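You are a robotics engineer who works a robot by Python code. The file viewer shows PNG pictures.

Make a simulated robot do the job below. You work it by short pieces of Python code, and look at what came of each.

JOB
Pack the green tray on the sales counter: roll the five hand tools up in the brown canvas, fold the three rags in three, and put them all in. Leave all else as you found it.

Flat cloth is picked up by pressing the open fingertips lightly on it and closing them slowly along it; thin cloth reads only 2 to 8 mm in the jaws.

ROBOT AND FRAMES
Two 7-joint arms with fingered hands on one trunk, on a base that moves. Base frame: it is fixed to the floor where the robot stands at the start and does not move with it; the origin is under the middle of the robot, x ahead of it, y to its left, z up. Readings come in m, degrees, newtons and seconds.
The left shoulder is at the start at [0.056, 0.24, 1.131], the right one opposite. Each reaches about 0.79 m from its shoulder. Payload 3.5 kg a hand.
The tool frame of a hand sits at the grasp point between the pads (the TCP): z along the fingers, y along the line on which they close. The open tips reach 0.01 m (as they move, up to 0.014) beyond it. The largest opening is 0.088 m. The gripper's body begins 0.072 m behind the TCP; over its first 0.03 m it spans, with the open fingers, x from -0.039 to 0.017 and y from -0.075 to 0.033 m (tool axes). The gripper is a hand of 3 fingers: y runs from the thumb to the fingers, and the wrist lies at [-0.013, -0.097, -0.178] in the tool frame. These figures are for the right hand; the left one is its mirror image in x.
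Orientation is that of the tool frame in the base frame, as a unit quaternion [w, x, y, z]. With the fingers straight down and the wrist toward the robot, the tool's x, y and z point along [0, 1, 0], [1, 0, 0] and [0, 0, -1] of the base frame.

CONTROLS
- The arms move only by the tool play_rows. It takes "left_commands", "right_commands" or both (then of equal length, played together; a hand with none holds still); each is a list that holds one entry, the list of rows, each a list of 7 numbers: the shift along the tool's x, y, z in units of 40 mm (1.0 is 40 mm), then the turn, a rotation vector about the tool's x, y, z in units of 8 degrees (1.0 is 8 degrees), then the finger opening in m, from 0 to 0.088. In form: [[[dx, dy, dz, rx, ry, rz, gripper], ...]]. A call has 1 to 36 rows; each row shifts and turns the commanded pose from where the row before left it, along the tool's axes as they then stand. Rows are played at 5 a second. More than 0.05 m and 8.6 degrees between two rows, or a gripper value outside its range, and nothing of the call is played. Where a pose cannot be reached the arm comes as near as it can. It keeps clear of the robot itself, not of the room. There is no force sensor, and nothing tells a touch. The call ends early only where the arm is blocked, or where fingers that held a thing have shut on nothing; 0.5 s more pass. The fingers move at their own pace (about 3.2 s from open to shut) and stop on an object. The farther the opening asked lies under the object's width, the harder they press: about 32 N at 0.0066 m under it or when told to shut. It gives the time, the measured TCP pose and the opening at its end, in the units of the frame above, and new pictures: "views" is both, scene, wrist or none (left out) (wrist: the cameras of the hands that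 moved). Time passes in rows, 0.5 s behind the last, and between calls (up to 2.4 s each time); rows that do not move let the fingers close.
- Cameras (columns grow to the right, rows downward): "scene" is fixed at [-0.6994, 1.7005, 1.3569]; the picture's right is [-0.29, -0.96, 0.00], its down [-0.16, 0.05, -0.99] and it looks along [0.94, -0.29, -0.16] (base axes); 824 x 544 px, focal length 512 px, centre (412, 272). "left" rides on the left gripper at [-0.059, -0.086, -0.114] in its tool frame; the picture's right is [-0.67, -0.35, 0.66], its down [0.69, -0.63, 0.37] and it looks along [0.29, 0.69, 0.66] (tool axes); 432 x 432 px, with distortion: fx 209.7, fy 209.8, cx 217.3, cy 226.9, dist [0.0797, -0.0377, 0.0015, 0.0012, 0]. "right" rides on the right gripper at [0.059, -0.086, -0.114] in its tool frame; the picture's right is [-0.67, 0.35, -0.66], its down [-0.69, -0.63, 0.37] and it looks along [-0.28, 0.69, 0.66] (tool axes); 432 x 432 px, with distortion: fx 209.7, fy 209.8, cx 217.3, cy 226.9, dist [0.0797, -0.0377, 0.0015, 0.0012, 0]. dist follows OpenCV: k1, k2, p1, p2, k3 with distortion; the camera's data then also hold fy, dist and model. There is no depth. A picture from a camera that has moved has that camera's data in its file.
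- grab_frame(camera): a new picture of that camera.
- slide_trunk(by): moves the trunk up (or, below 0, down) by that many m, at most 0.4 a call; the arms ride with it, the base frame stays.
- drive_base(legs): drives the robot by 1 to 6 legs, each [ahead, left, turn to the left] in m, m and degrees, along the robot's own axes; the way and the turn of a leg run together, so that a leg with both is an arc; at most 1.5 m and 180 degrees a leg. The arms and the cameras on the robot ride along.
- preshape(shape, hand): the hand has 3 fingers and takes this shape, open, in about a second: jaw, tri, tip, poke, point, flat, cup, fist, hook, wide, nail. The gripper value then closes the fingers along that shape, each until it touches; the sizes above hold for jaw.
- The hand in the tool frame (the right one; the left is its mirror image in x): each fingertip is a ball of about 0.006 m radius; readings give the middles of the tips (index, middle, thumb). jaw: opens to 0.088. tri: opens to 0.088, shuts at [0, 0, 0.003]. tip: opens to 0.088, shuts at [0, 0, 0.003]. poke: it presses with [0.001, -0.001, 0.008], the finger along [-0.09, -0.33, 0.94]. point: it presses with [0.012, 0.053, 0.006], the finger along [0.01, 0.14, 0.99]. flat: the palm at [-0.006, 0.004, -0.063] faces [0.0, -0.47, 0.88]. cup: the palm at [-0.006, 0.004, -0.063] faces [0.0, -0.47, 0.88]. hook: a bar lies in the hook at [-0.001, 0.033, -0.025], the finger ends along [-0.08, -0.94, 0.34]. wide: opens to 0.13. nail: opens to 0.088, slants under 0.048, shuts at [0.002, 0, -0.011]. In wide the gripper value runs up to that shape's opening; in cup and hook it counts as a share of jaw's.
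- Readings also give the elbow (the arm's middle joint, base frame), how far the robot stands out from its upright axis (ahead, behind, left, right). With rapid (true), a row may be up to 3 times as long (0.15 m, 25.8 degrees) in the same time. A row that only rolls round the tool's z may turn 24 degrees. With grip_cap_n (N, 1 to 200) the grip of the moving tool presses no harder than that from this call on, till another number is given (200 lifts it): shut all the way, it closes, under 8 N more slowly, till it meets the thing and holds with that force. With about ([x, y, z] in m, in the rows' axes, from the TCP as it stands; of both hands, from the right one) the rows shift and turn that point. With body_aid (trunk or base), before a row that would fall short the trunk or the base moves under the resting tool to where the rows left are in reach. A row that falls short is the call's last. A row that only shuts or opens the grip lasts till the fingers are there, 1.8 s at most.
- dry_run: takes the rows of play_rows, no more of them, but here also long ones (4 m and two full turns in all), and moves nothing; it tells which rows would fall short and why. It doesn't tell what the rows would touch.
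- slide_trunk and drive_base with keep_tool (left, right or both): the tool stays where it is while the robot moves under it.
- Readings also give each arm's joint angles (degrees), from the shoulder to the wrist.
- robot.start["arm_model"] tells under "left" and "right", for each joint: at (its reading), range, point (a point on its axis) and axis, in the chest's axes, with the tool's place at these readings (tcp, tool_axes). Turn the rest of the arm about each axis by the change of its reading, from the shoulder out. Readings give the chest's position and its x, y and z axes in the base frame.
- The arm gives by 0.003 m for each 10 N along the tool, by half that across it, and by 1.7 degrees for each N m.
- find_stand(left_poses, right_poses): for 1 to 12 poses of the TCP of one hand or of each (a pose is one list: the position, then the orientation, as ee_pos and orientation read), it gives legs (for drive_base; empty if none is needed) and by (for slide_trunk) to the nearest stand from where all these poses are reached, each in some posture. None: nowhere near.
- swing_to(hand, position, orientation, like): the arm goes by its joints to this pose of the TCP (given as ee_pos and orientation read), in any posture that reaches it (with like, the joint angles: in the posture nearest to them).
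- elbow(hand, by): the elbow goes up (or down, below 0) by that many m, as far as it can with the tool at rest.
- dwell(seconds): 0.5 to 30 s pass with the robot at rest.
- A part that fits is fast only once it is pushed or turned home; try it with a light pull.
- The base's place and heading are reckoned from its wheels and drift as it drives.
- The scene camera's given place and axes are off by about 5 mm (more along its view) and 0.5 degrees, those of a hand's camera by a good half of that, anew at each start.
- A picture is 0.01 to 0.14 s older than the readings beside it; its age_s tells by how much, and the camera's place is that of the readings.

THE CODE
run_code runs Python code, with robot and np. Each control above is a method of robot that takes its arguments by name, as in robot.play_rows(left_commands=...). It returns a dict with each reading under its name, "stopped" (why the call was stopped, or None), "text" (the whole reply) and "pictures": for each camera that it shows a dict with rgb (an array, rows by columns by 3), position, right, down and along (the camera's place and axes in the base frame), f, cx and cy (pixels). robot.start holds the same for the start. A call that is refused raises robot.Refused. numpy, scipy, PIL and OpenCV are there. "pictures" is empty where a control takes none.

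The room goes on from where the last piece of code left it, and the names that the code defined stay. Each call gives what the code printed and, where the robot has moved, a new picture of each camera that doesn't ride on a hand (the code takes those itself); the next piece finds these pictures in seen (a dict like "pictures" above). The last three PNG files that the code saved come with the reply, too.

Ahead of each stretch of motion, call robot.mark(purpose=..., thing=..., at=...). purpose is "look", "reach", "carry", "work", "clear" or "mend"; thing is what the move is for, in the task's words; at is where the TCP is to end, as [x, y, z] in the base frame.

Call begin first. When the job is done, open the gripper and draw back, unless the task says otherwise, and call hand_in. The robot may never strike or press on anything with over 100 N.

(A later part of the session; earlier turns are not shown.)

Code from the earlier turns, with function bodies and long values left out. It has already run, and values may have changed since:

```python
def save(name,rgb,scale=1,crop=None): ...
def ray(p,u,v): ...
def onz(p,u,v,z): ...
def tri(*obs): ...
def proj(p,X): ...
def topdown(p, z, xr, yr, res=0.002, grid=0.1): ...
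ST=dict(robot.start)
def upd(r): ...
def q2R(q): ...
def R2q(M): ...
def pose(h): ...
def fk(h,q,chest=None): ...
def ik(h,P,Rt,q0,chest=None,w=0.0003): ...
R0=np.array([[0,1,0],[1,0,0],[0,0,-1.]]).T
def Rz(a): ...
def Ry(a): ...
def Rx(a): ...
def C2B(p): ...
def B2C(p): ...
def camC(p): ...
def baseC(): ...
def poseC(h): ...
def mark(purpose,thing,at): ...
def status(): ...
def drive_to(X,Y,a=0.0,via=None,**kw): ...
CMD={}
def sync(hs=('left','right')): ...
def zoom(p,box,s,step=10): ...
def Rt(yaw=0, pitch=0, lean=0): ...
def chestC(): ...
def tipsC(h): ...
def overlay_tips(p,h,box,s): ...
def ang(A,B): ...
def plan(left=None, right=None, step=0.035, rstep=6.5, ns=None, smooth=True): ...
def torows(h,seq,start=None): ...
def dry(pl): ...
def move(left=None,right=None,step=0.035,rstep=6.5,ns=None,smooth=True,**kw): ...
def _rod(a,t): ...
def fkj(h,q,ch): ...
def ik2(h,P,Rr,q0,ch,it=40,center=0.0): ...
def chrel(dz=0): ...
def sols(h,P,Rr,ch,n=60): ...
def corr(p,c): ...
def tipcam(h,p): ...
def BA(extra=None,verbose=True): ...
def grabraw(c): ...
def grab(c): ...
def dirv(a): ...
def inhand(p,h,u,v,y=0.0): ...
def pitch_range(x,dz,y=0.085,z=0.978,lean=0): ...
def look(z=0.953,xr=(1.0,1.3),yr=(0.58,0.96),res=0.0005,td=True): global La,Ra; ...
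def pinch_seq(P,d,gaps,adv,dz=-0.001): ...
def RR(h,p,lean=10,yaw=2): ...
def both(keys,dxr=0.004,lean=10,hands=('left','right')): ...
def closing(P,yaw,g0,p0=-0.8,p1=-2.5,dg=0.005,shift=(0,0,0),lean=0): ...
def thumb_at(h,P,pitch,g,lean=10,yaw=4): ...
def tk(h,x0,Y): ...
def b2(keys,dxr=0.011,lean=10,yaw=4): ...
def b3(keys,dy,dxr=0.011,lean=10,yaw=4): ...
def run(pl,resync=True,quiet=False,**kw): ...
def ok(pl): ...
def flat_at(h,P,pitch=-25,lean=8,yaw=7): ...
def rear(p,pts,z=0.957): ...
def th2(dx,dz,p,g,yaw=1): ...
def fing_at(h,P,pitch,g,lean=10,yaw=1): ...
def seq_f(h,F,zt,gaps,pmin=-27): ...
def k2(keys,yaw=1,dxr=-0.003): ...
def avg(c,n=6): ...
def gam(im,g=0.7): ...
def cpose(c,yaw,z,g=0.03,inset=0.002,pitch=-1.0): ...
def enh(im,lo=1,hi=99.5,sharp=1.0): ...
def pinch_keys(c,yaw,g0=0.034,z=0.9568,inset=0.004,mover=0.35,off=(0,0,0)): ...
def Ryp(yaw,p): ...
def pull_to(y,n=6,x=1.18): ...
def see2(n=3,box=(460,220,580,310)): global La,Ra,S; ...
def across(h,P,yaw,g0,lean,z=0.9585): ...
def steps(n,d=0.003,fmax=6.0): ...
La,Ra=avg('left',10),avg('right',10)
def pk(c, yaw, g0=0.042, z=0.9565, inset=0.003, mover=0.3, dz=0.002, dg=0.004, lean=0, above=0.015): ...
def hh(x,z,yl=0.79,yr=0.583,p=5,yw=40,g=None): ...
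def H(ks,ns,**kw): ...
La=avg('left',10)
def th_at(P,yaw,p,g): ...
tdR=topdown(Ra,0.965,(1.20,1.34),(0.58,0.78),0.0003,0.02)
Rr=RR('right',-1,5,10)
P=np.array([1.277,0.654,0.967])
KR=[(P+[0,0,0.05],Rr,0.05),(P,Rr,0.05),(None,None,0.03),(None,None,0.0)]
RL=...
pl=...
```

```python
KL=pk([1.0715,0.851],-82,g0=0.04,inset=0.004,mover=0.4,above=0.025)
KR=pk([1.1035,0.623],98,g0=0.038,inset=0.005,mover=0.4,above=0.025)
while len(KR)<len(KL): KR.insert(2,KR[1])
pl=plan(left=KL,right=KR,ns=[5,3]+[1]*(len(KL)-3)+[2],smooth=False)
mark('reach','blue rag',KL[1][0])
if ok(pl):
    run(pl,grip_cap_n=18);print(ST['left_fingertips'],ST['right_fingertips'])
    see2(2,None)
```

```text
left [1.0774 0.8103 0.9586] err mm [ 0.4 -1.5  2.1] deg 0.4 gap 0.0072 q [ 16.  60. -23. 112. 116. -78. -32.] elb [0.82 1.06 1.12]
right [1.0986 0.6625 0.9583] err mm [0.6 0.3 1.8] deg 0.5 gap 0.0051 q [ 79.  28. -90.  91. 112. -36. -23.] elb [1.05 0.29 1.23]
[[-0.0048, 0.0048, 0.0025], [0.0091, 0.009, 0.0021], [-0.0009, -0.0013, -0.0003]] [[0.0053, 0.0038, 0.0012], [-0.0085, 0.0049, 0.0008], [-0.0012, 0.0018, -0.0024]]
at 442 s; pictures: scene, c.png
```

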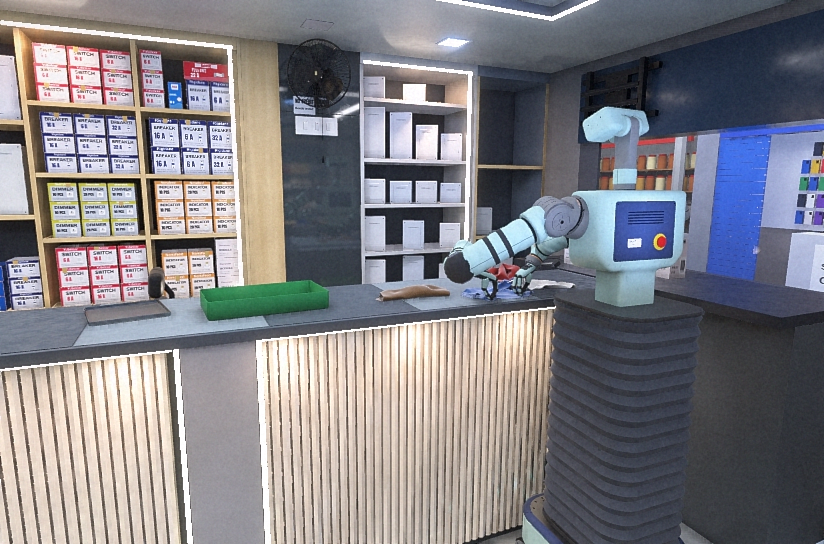

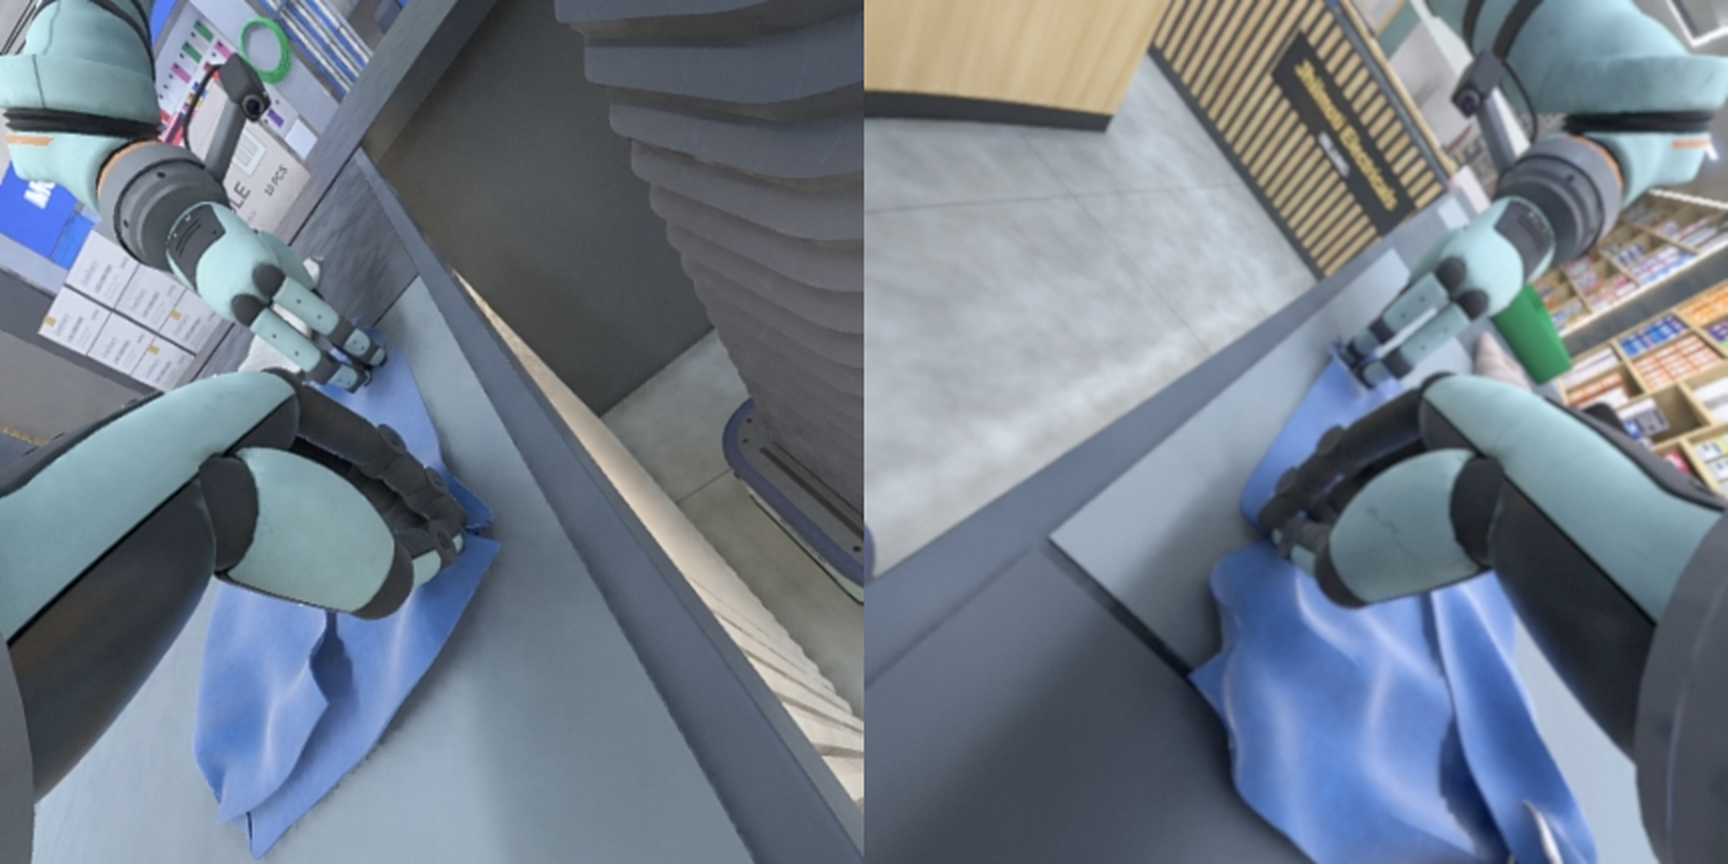

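```python
status()
```

```text
t 442.0 stopped None baseC [0.7177 0.572  0.35  ] chest [0.6995 0.5721 1.2702] trunk [-0.345, 0.11] out [0.46, 0.25, 0.57, 0.35]
  left [1.0774 0.8103 0.9586] y [ 0.13 -0.99  0.09] z [ 0.01 -0.09 -1.  ] gap 0.0072 [16.0, 60.3, -22.9, 111.8, 115.8, -78.3, -31.8] elb [0.823 1.063 1.124]
  right [1.0986 0.6625 0.9583] y [-0.13  0.99  0.1 ] z [-0.02  0.1  -1.  ] gap 0.0051 [78.6, 28.5, -90.0, 91.2, 111.7, -36.5, -22.9] elb [1.053 0.291 1.227]
at 442 s; pictures: none, as the robot has not moved
```

```python
see2(3)
print(CMD)
```

```text
{'left': [array([1.077 , 0.8118, 0.9565]), array([[ 0.9903,  0.1387,  0.0119],
       [ 0.1392, -0.9867, -0.0845],
       [ 0.    ,  0.0853, -0.9964]]), 0.0], 'right': [array([1.098 , 0.6622, 0.9565]), array([[-0.9903, -0.1386, -0.0126],
       [-0.1392,  0.9862,  0.09  ],
       [-0.    ,  0.0908, -0.9959]]), 0.0]}
at 442 s; pictures: c.png, a.png
```

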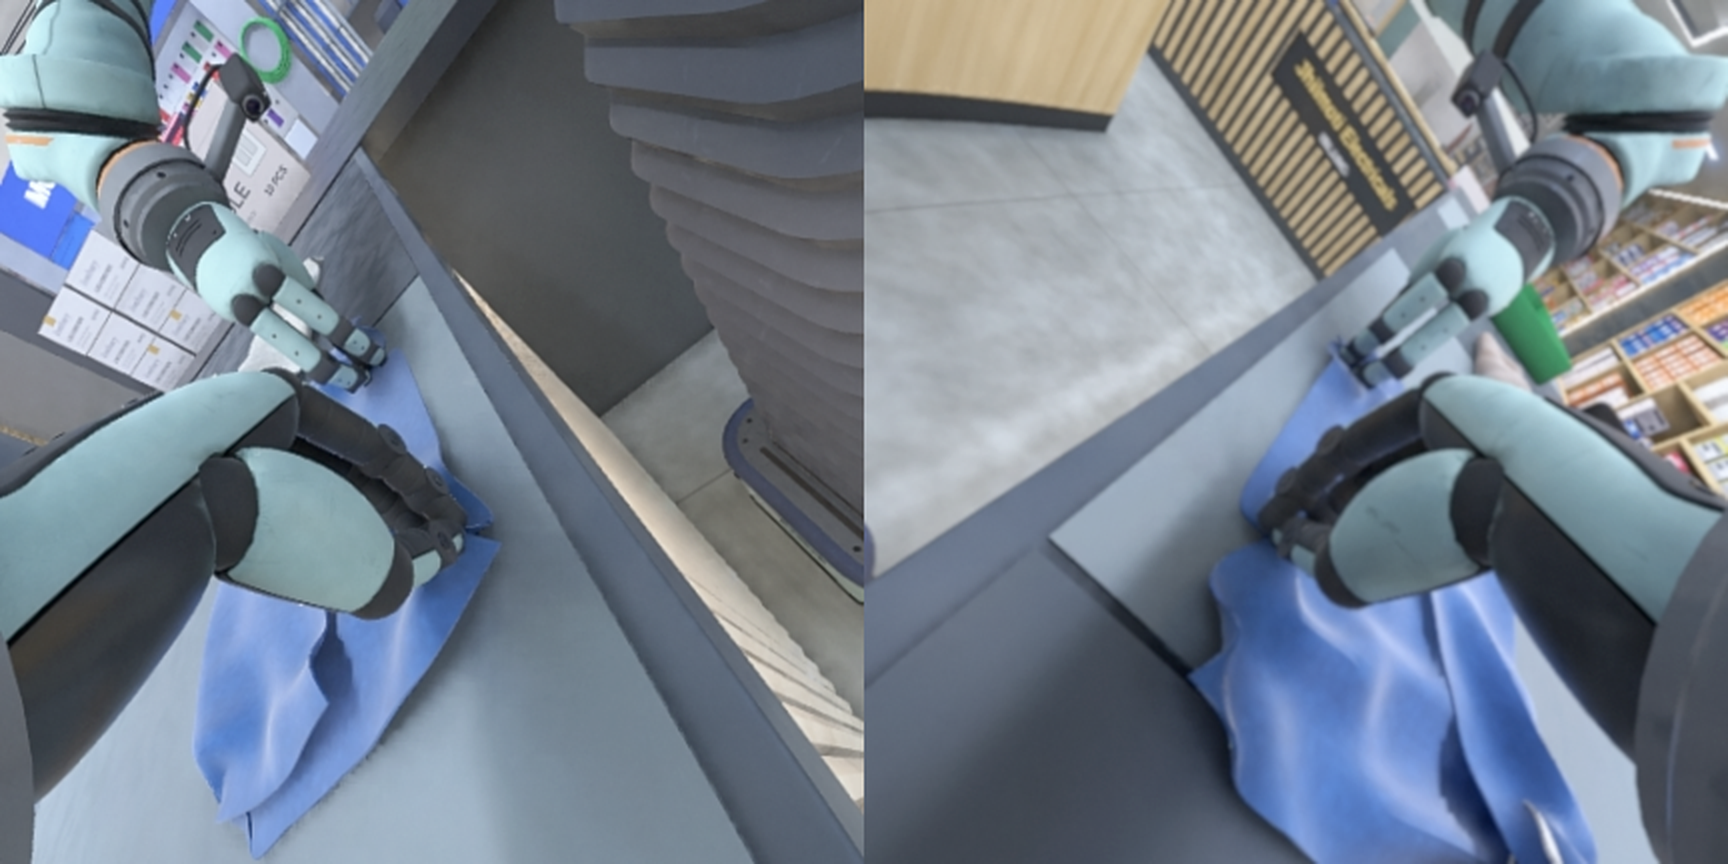

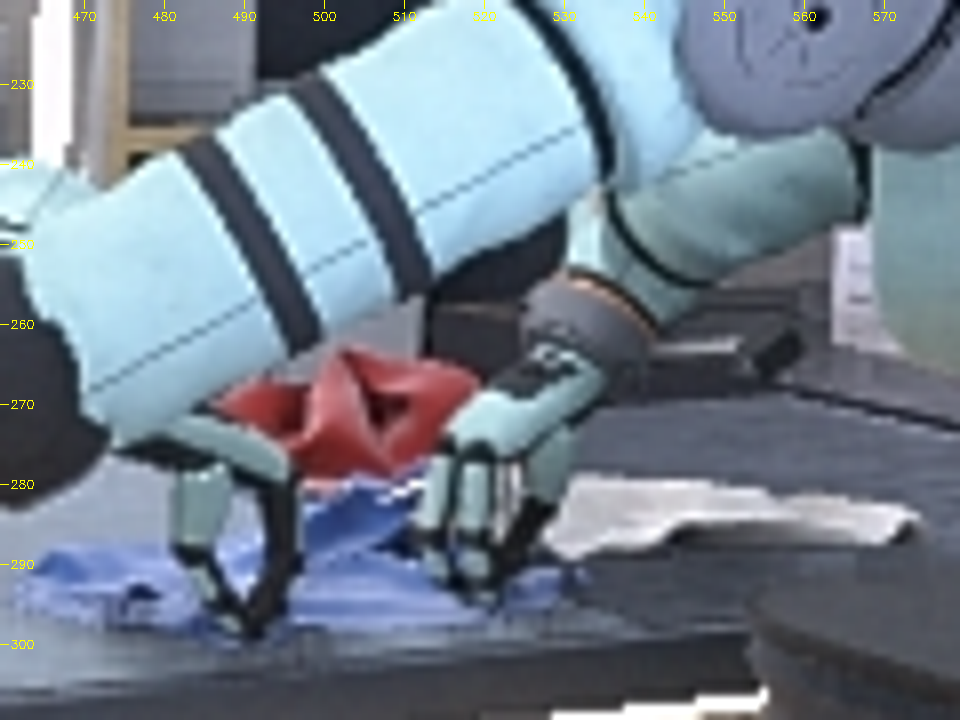

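```python
L0=np.array([1.077,0.8118,0.9565]);R0p=np.array([1.098,0.6622,0.9565])
L1=np.array([1.222,0.832,0.978]);R1=np.array([1.246,0.683,0.981])
def arc(A,B,hgt,fr):
    s=(1-np.cos(np.pi*fr))/2
    P=A+(B-A)*s;P[2]=A[2]+(B[2]-A[2])*fr+hgt*np.sin(np.pi*fr);return P
frs=[0.2,0.4,0.6,0.8,1.0];tl=[-3,-2,3,8,12]
l=[(arc(L0,L1,0.06,f),RL(-82,t,-3),None) for f,t in zip(frs,tl)]
r=[(arc(R0p,R1,0.06,f),RL(98,t,-3),None) for f,t in zip(frs,tl)]
pl=plan(left=l,right=r,ns=[3,3,3,3,3])
if ok(pl):
    mark('work','fold the blue rag in three (near third over)',L1)
    run(pl);see2(3)
```

```text
DRY 15 rows: right hand would fall short: row 13, 14, 15 (row 13: the arm is stretched; short by 0.005 m and 0.0 degrees; the last pose is in reach with the trunk moved by -0.2 m; with body_aid the robot looks for a place from which the rows are in reach)
at 442 s; pictures: scene
```

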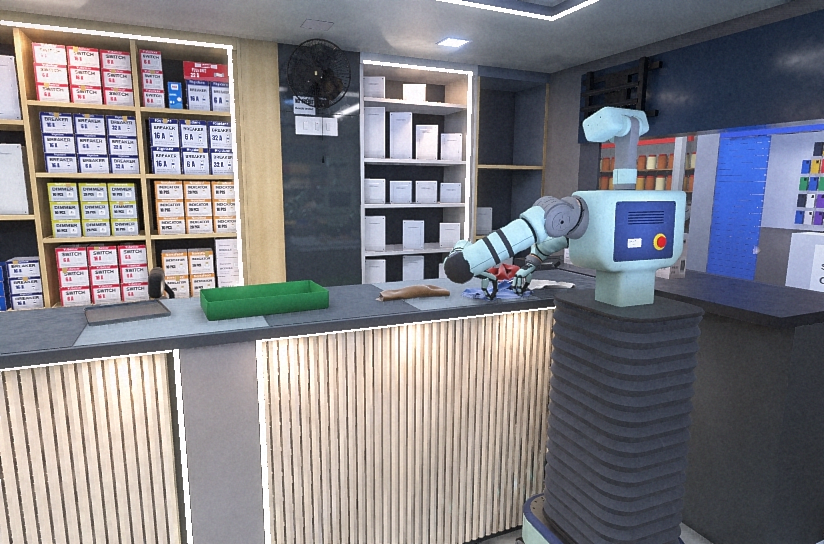

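```python
for tr in ([-3,-2,0,2,3],[-3,-3,-3,-2,0],[-3,-4,-5,-5,-5]):
    r=[(arc(R0p,R1,0.06,f),RL(98,t,-3),None) for f,t in zip(frs,tr)]
    pl=plan(left=l,right=r,ns=[3,3,3,3,3])
    if ok(pl):
        print(tr)
        mark('work','fold the blue rag in three (near third over)',L1)
        run(pl);see2(3);break
```

```text
[-3, -2, 0, 2, 3]
STOPPED stopped in row 5 (right hand): the held thing left the tool; the commanded pose is now the measured one []
left [1.1097 0.8154 1.0135] err mm [0. 0. 0.] deg 0.0 gap 0.0 q [ 25.  64. -23. 111. 120. -82. -26.] elb [0.85 1.07 1.16]
right [1.1318 0.6662 1.0147] err mm [0. 0. 0.] deg 0.0 gap 0.0 q [ 86.  29. -87.  89. 117. -44. -21.] elb [1.06 0.3  1.27]
at 444 s; pictures: scene, c.png, a.png
```

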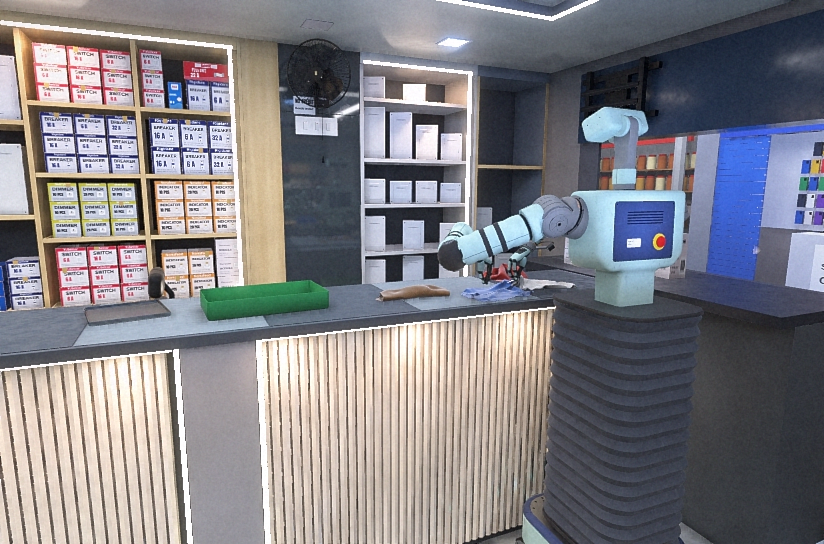

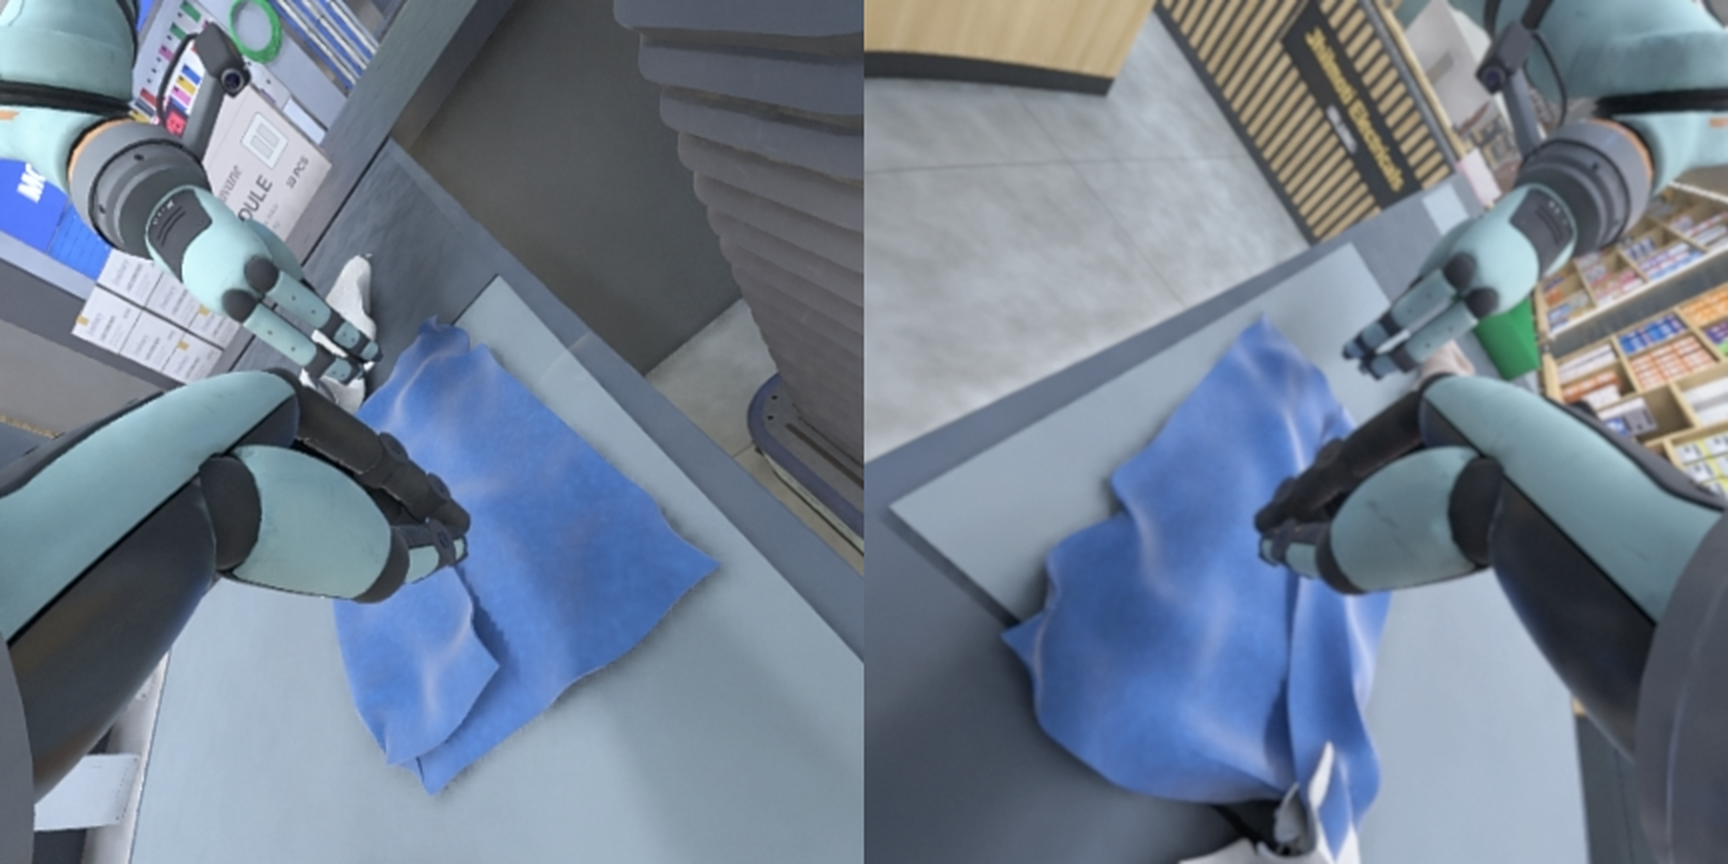

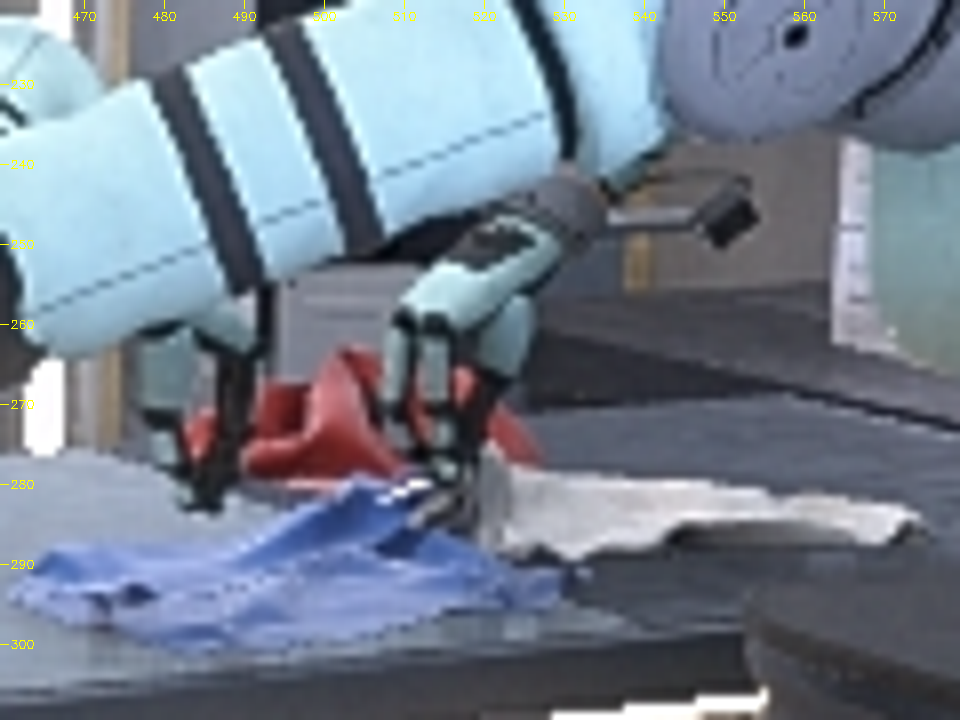

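```python
save('b.png',np.hstack([topdown(p,0.954,(1.02,1.34),(0.52,0.92),0.0005,0.05) for p in(La,Ra)]))
for n,(u,v) in dict(cornerL=(719,566),cornerR=(435,316),flapL=(388,765),foldL=(433,795)).items(): print(n,onz(La,u/2,v/2,0.953).round(4))
for n,(u,v) in dict(cornerL=(1264,313),cornerR=(1001,634),bump=(1112,480)).items(): print(n,onz(Ra,(u-864)/2,v/2,0.953).round(4))
print(tri((La,719/2,566/2),(Ra,(1264-864)/2,313/2)),tri((La,435/2,316/2),(Ra,(1001-864)/2,634/2)))
```

```text
cornerL [1.0514 0.8453 0.953 ]
cornerR [1.1058 0.589  0.953 ]
flapL [1.2233 0.8544 0.953 ]
foldL [1.1972 0.8715 0.953 ]
cornerL [1.0535 0.8442 0.953 ]
cornerR [1.1002 0.6074 0.953 ]
bump [1.0828 0.6688 0.953 ]
(array([1.0524, 0.8452, 0.9523]), [0.0009299766235141726, 0.0009299766235138775]) (array([1.1005, 0.6057, 0.9619]), [0.0013592737753833565, 0.001359273775383314])
at 444 s; pictures: b.png
```

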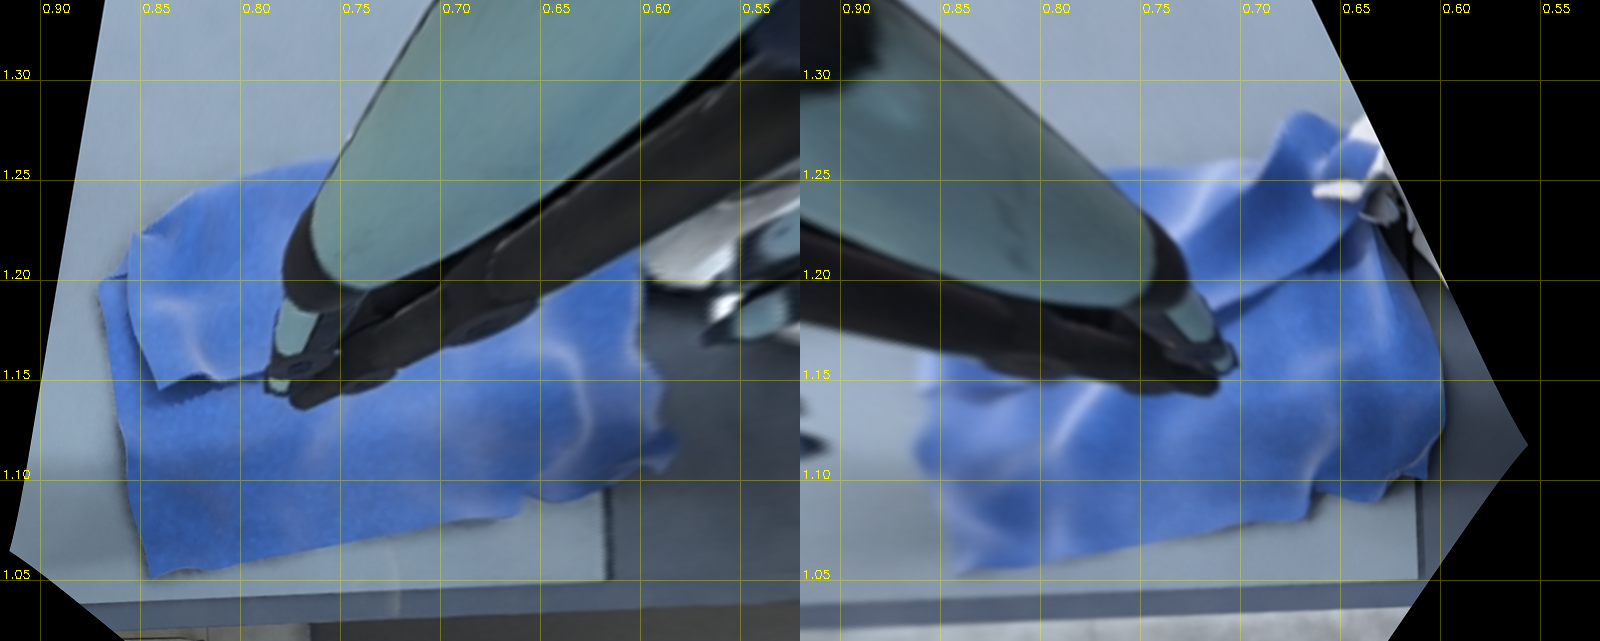

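```python
def pkplan(kl,kr,n0):
    m=max(len(kl),len(kr))
    def pad(k): return k[:2]+[(None,None,k[1][2])]*(m-len(k))+k[2:]
    return plan(left=pad(kl),right=pad(kr),ns=[n0,3]+[1]*(m-3)+[2],smooth=False)
kl=pk((1.060,0.842),-76,g0=0.058,inset=0.002,mover=0.45)
kr=pk((1.107,0.624),100,g0=0.056,inset=0.0,mover=0.45)
print(kl[1][0],kl[-2][0],kr[1][0],kr[-2][0])
pl=pkplan(kl,kr,8)
print(ok(pl))
```

```text
[1.069  0.8061 0.9565] [1.0737 0.7869 0.9565] [1.1011 0.6575 0.9565] [1.098  0.6752 0.9565]
True
at 444 s; pictures: scene
```

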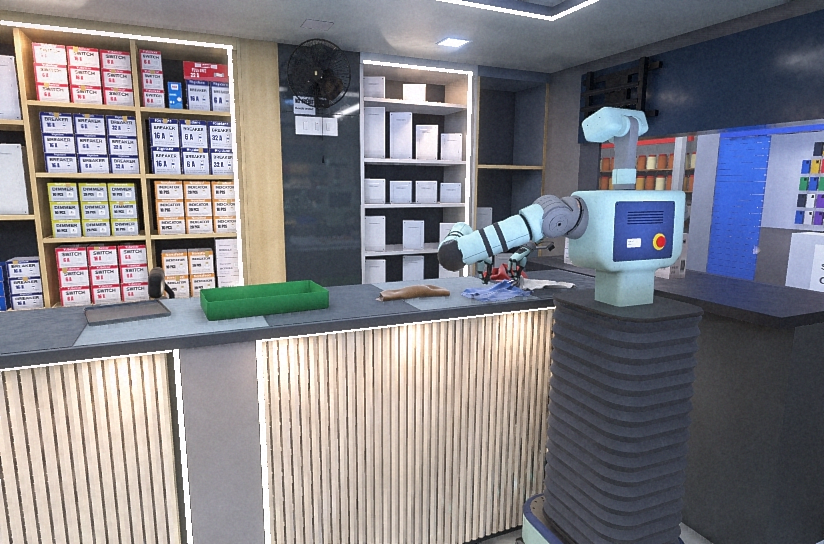

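```python
pl=pkplan(kl,kr,10)
mark('mend','pinch the blue rag near hem again after it slipped',kl[-2][0])
run(pl,grip_cap_n=18);see2(3)
```

```text
left [1.074  0.7865 0.9605] err mm [ 0.2 -0.4  4. ] deg 0.3 gap 0.0 q [ 16.  60. -25. 117. 107. -72. -22.] elb [0.82 1.06 1.12]
right [1.0983 0.6759 0.9593] err mm [0.3 0.7 2.8] deg 0.4 gap 0.0078 q [ 78.  26. -88.  88. 113. -40. -24.] elb [1.05 0.3  1.22]
at 451 s; pictures: scene, c.png, a.png
```

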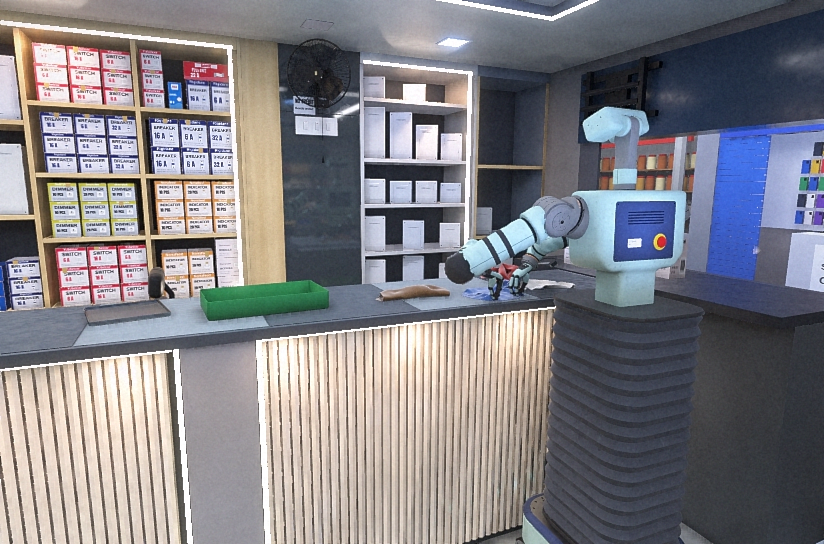

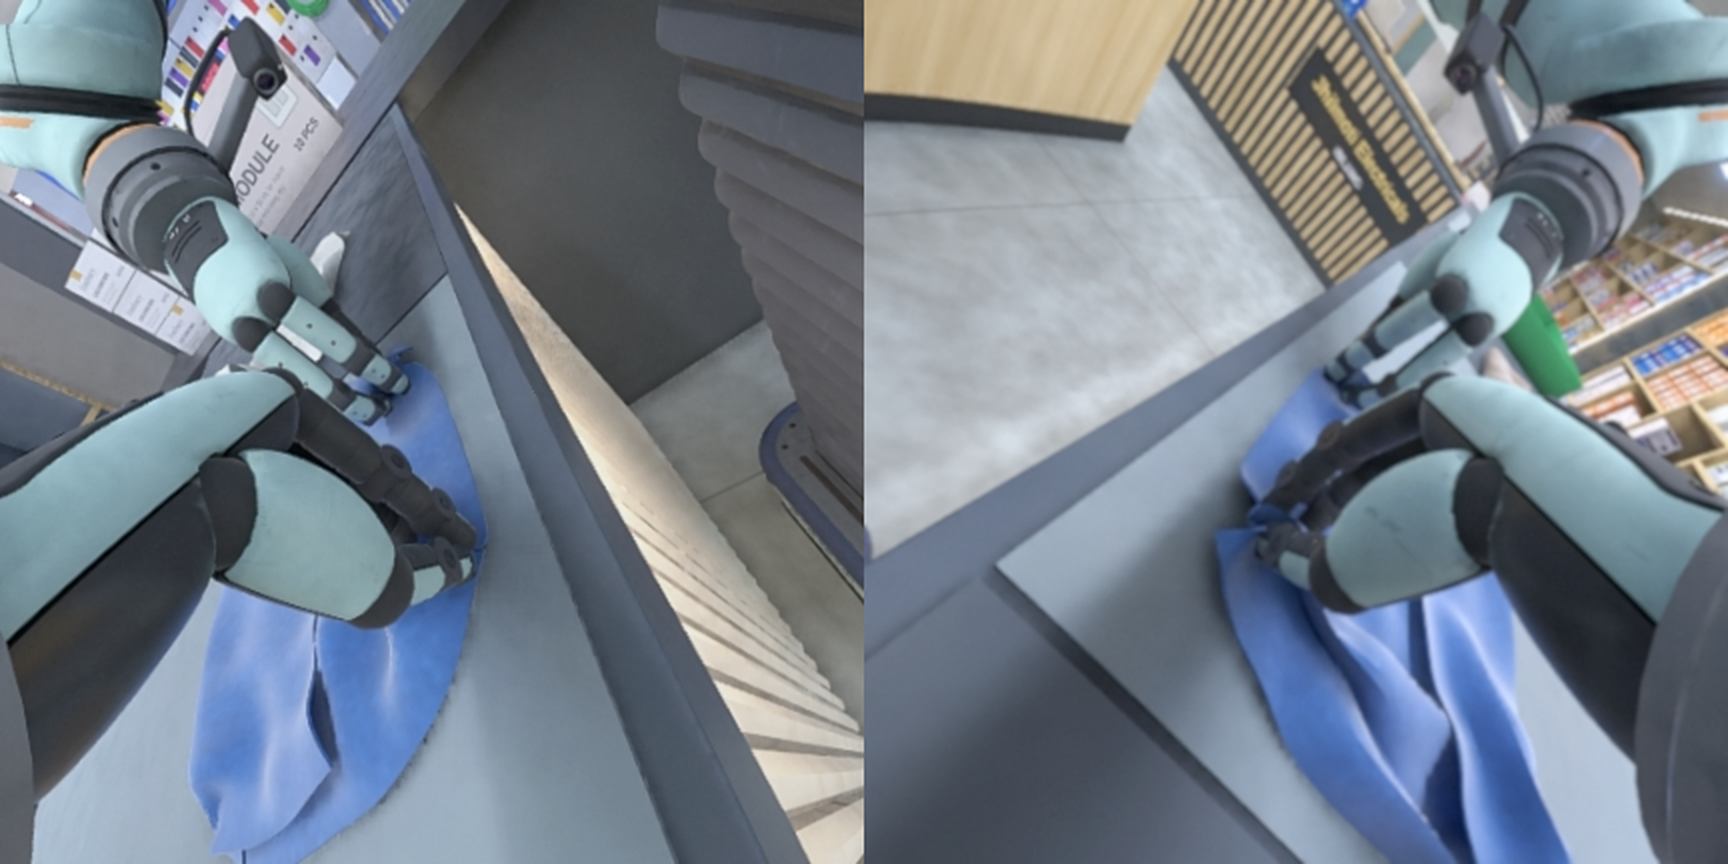

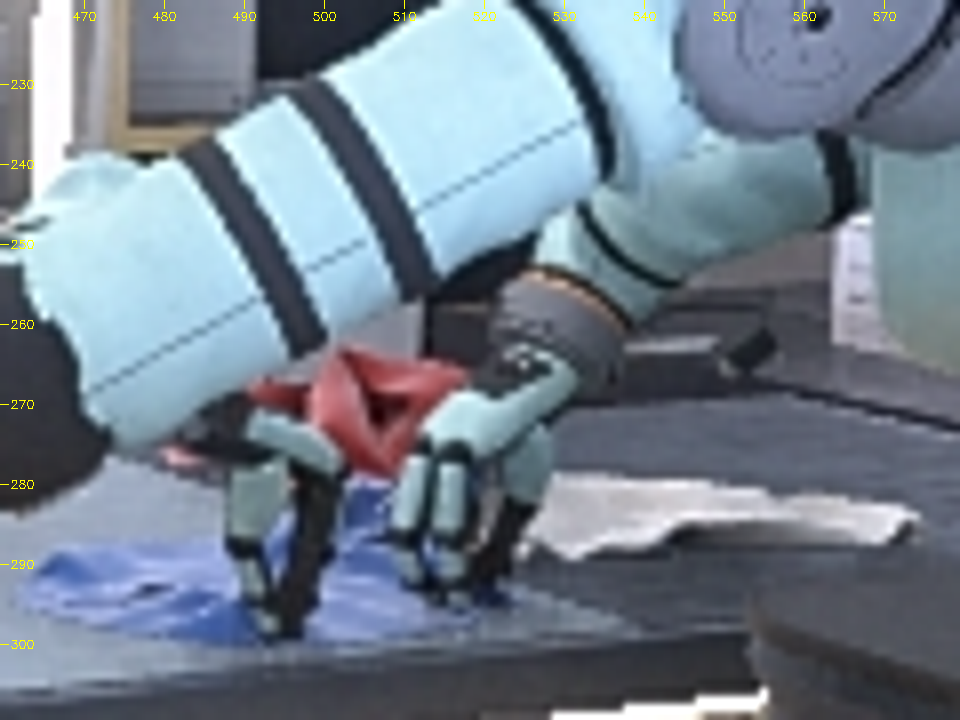

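```python
La,Ra=avg('left',6),avg('right',6)
save('a.png',np.hstack([zoom(La,(185,235,265,315),8),zoom(Ra,(205,160,285,240),8)]))
save('b.png',np.hstack([zoom(Ra,(160,225,240,305),8),zoom(La,(155,155,235,235),8)]))
print(tipsC('left'),tipsC('right'))
```

```text
[[1.0687 0.7874 0.9577]
 [1.085  0.7896 0.9574]
 [1.0727 0.7943 0.9587]] [[1.0908 0.6833 0.9564]
 [1.1061 0.6856 0.9575]
 [1.0974 0.6718 0.9591]]
at 451 s; pictures: a.png, b.png
```

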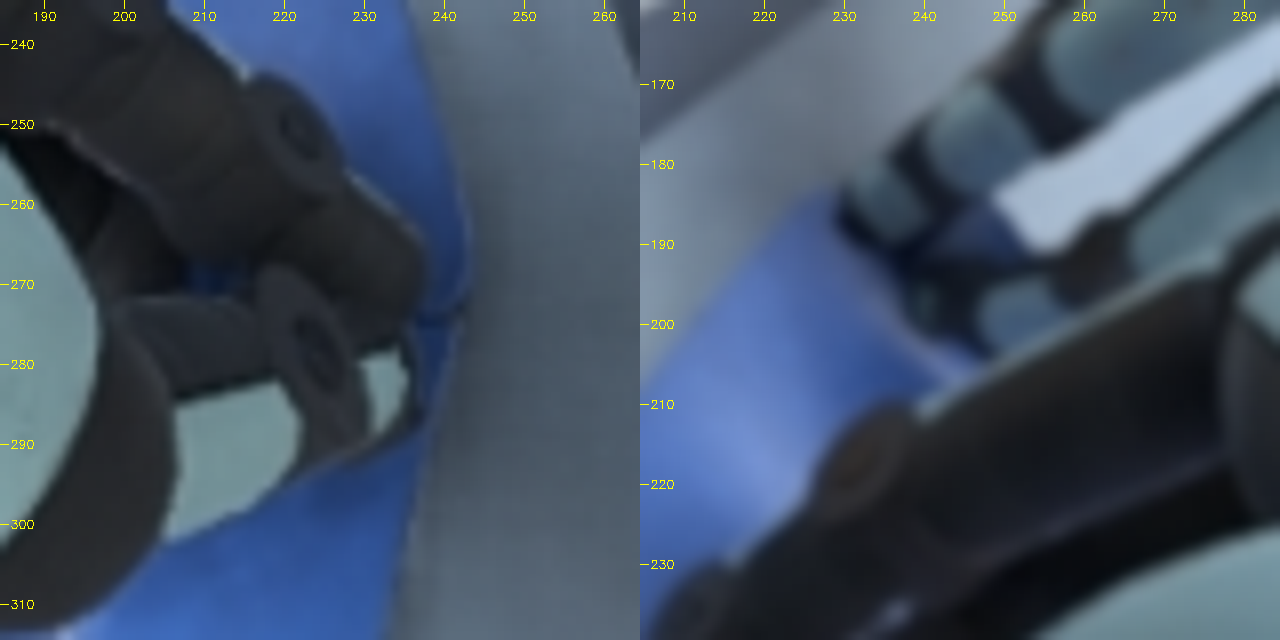

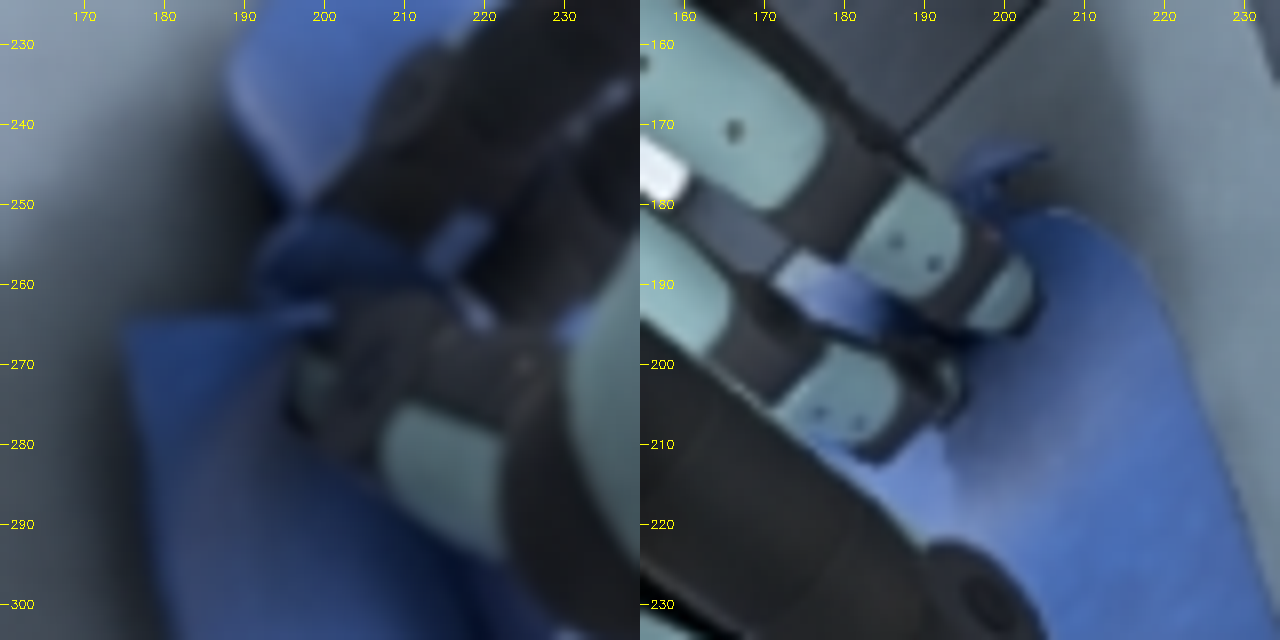

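```python
L0=CMD['left'][0].copy();R0p=CMD['right'][0].copy()
L1=np.array([1.222,0.808,0.976]);R1=np.array([1.244,0.694,0.979])
l=[(L0+[0.002,0,0.015],None,None),(arc(L0,L1,0.055,0.3),RL(-79,-2,-4),None)]
r=[(R0p+[0.002,0,0.015],None,None),(arc(R0p,R1,0.055,0.3),RL(99,-2,-4),None)]
pl=plan(left=l,right=r,ns=[3,4])
if ok(pl):
    mark('work','fold the blue rag in three (near third over)',L1)
    run(pl);see2(3)
```

```text
left [1.1041 0.7913 1.0067] err mm [-0.2  0.  -0.1] deg 0.2 gap 0.0 q [ 25.  63. -25. 115. 114. -77. -21.] elb [0.85 1.06 1.15]
right [1.1282 0.6793 1.0078] err mm [0.2 0.2 0.1] deg 0.2 gap 0.0078 q [ 84.  27. -86.  87. 118. -45. -23.] elb [1.06 0.31 1.25]
at 453 s; pictures: scene, c.png, a.png
```

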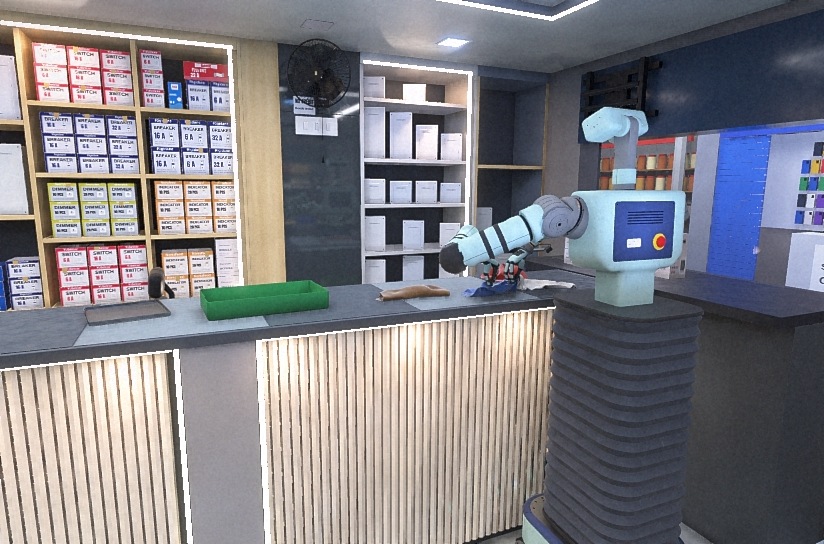

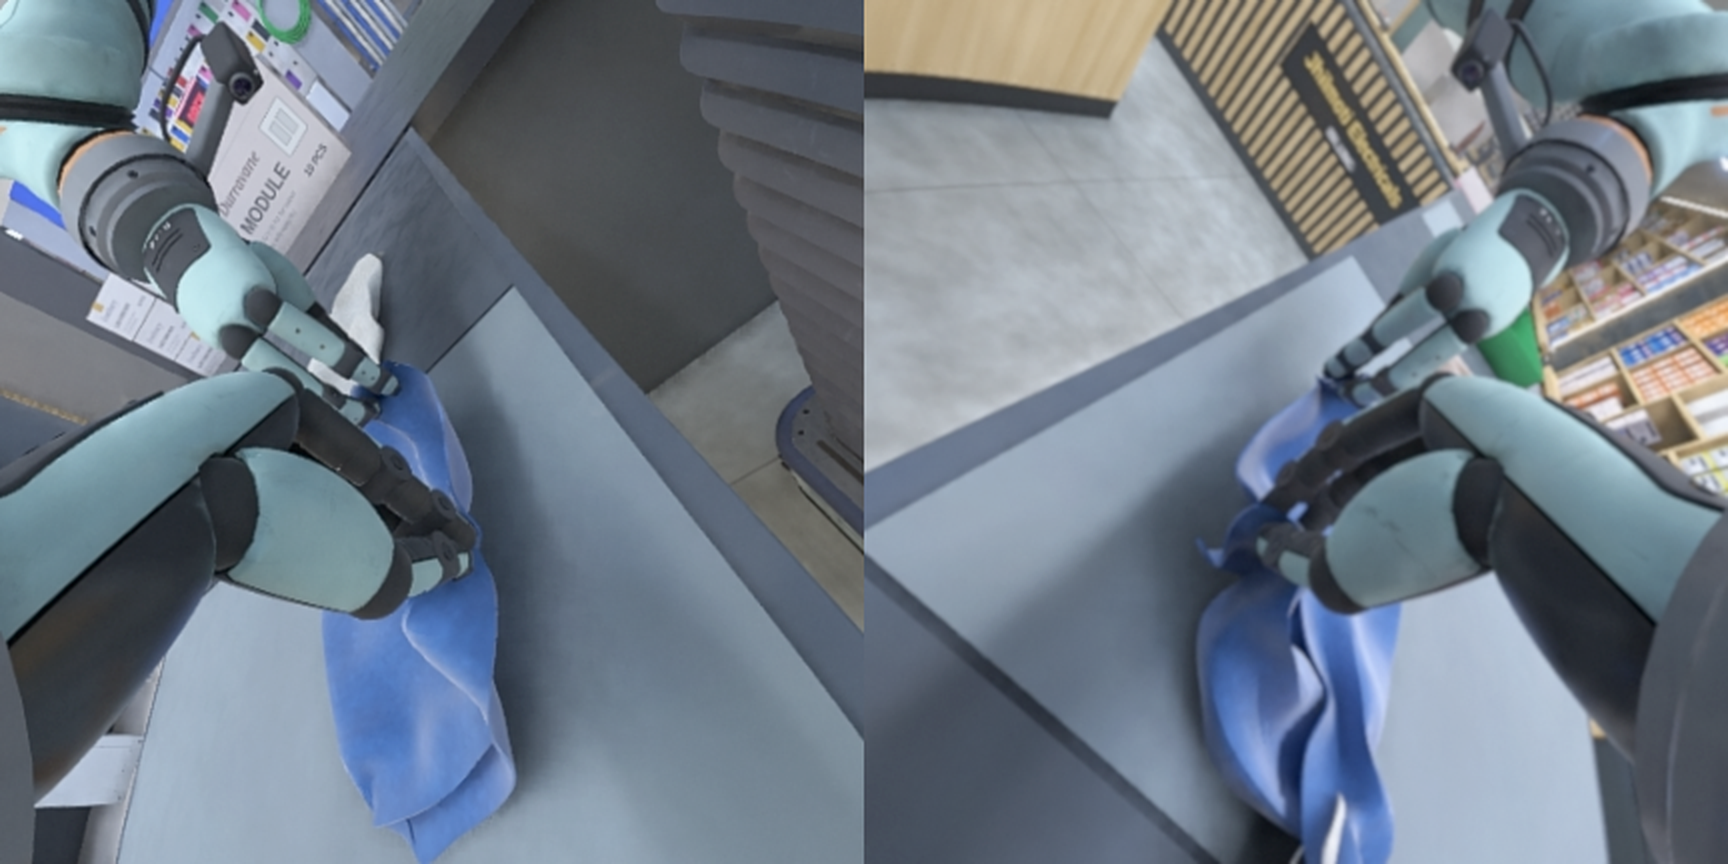

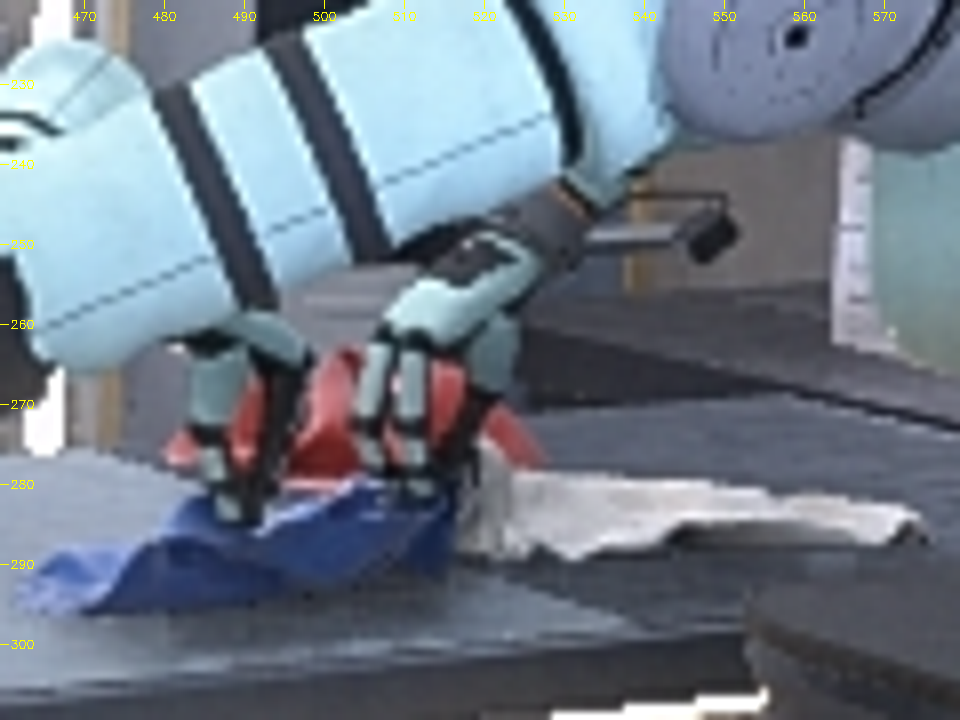

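```python
L1=np.array([1.224,0.812,0.973]);R1=np.array([1.243,0.696,0.979])
frs=[0.5,0.75,1.0]
l=[(arc(L0,L1,0.058,f),RL(-81,t,-4),None) for f,t in zip(frs,[0,5,10])]
r=[(arc(R0p,R1,0.058,f),RL(99,t,-4),None) for f,t in zip(frs,[0,2,4])]
pl=plan(left=l,right=r,ns=[4,4,4])
if ok(pl):
    run(pl);see2(3)
```

```text
DRY 12 rows: right hand would fall short: row 12 (row 12: the arm is stretched; short by 0.012 m and 0.0 degrees; the last pose is in reach with the trunk moved by -0.15 m; with body_aid the robot looks for a place from which the rows are in reach)
at 453 s; pictures: scene
```

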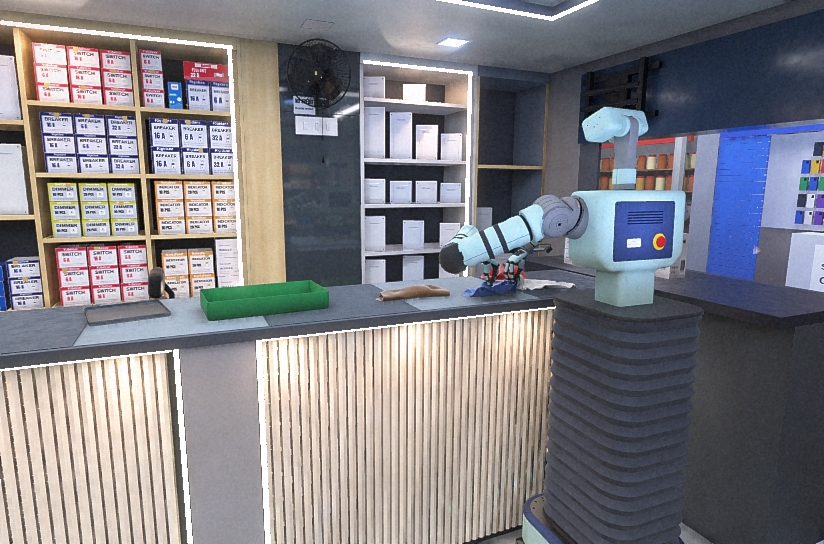

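```python
r=[(arc(R0p,R1,0.058,f),RL(y,t,-4),None) for f,t,y in zip(frs,[-2,-2,-2],[98,96,94])]
pl=plan(left=l,right=r,ns=[4,4,4])
if ok(pl):
    run(pl);see2(3)
```

```text
left [1.2245 0.8116 0.973 ] err mm [ 0.5 -0.4  0. ] deg 0.4 gap 0.0 q [ 49.  46. -37.  66. 130. -97. -33.] elb [0.97 0.98 1.15]
right [1.2431 0.6961 0.9785] err mm [ 0.1  0.1 -0.5] deg 0.2 gap 0.0078 q [ 80.   8. -74.  41. 131. -62. -45.] elb [1.05 0.4  1.21]
at 456 s; pictures: scene, c.png, a.png
```

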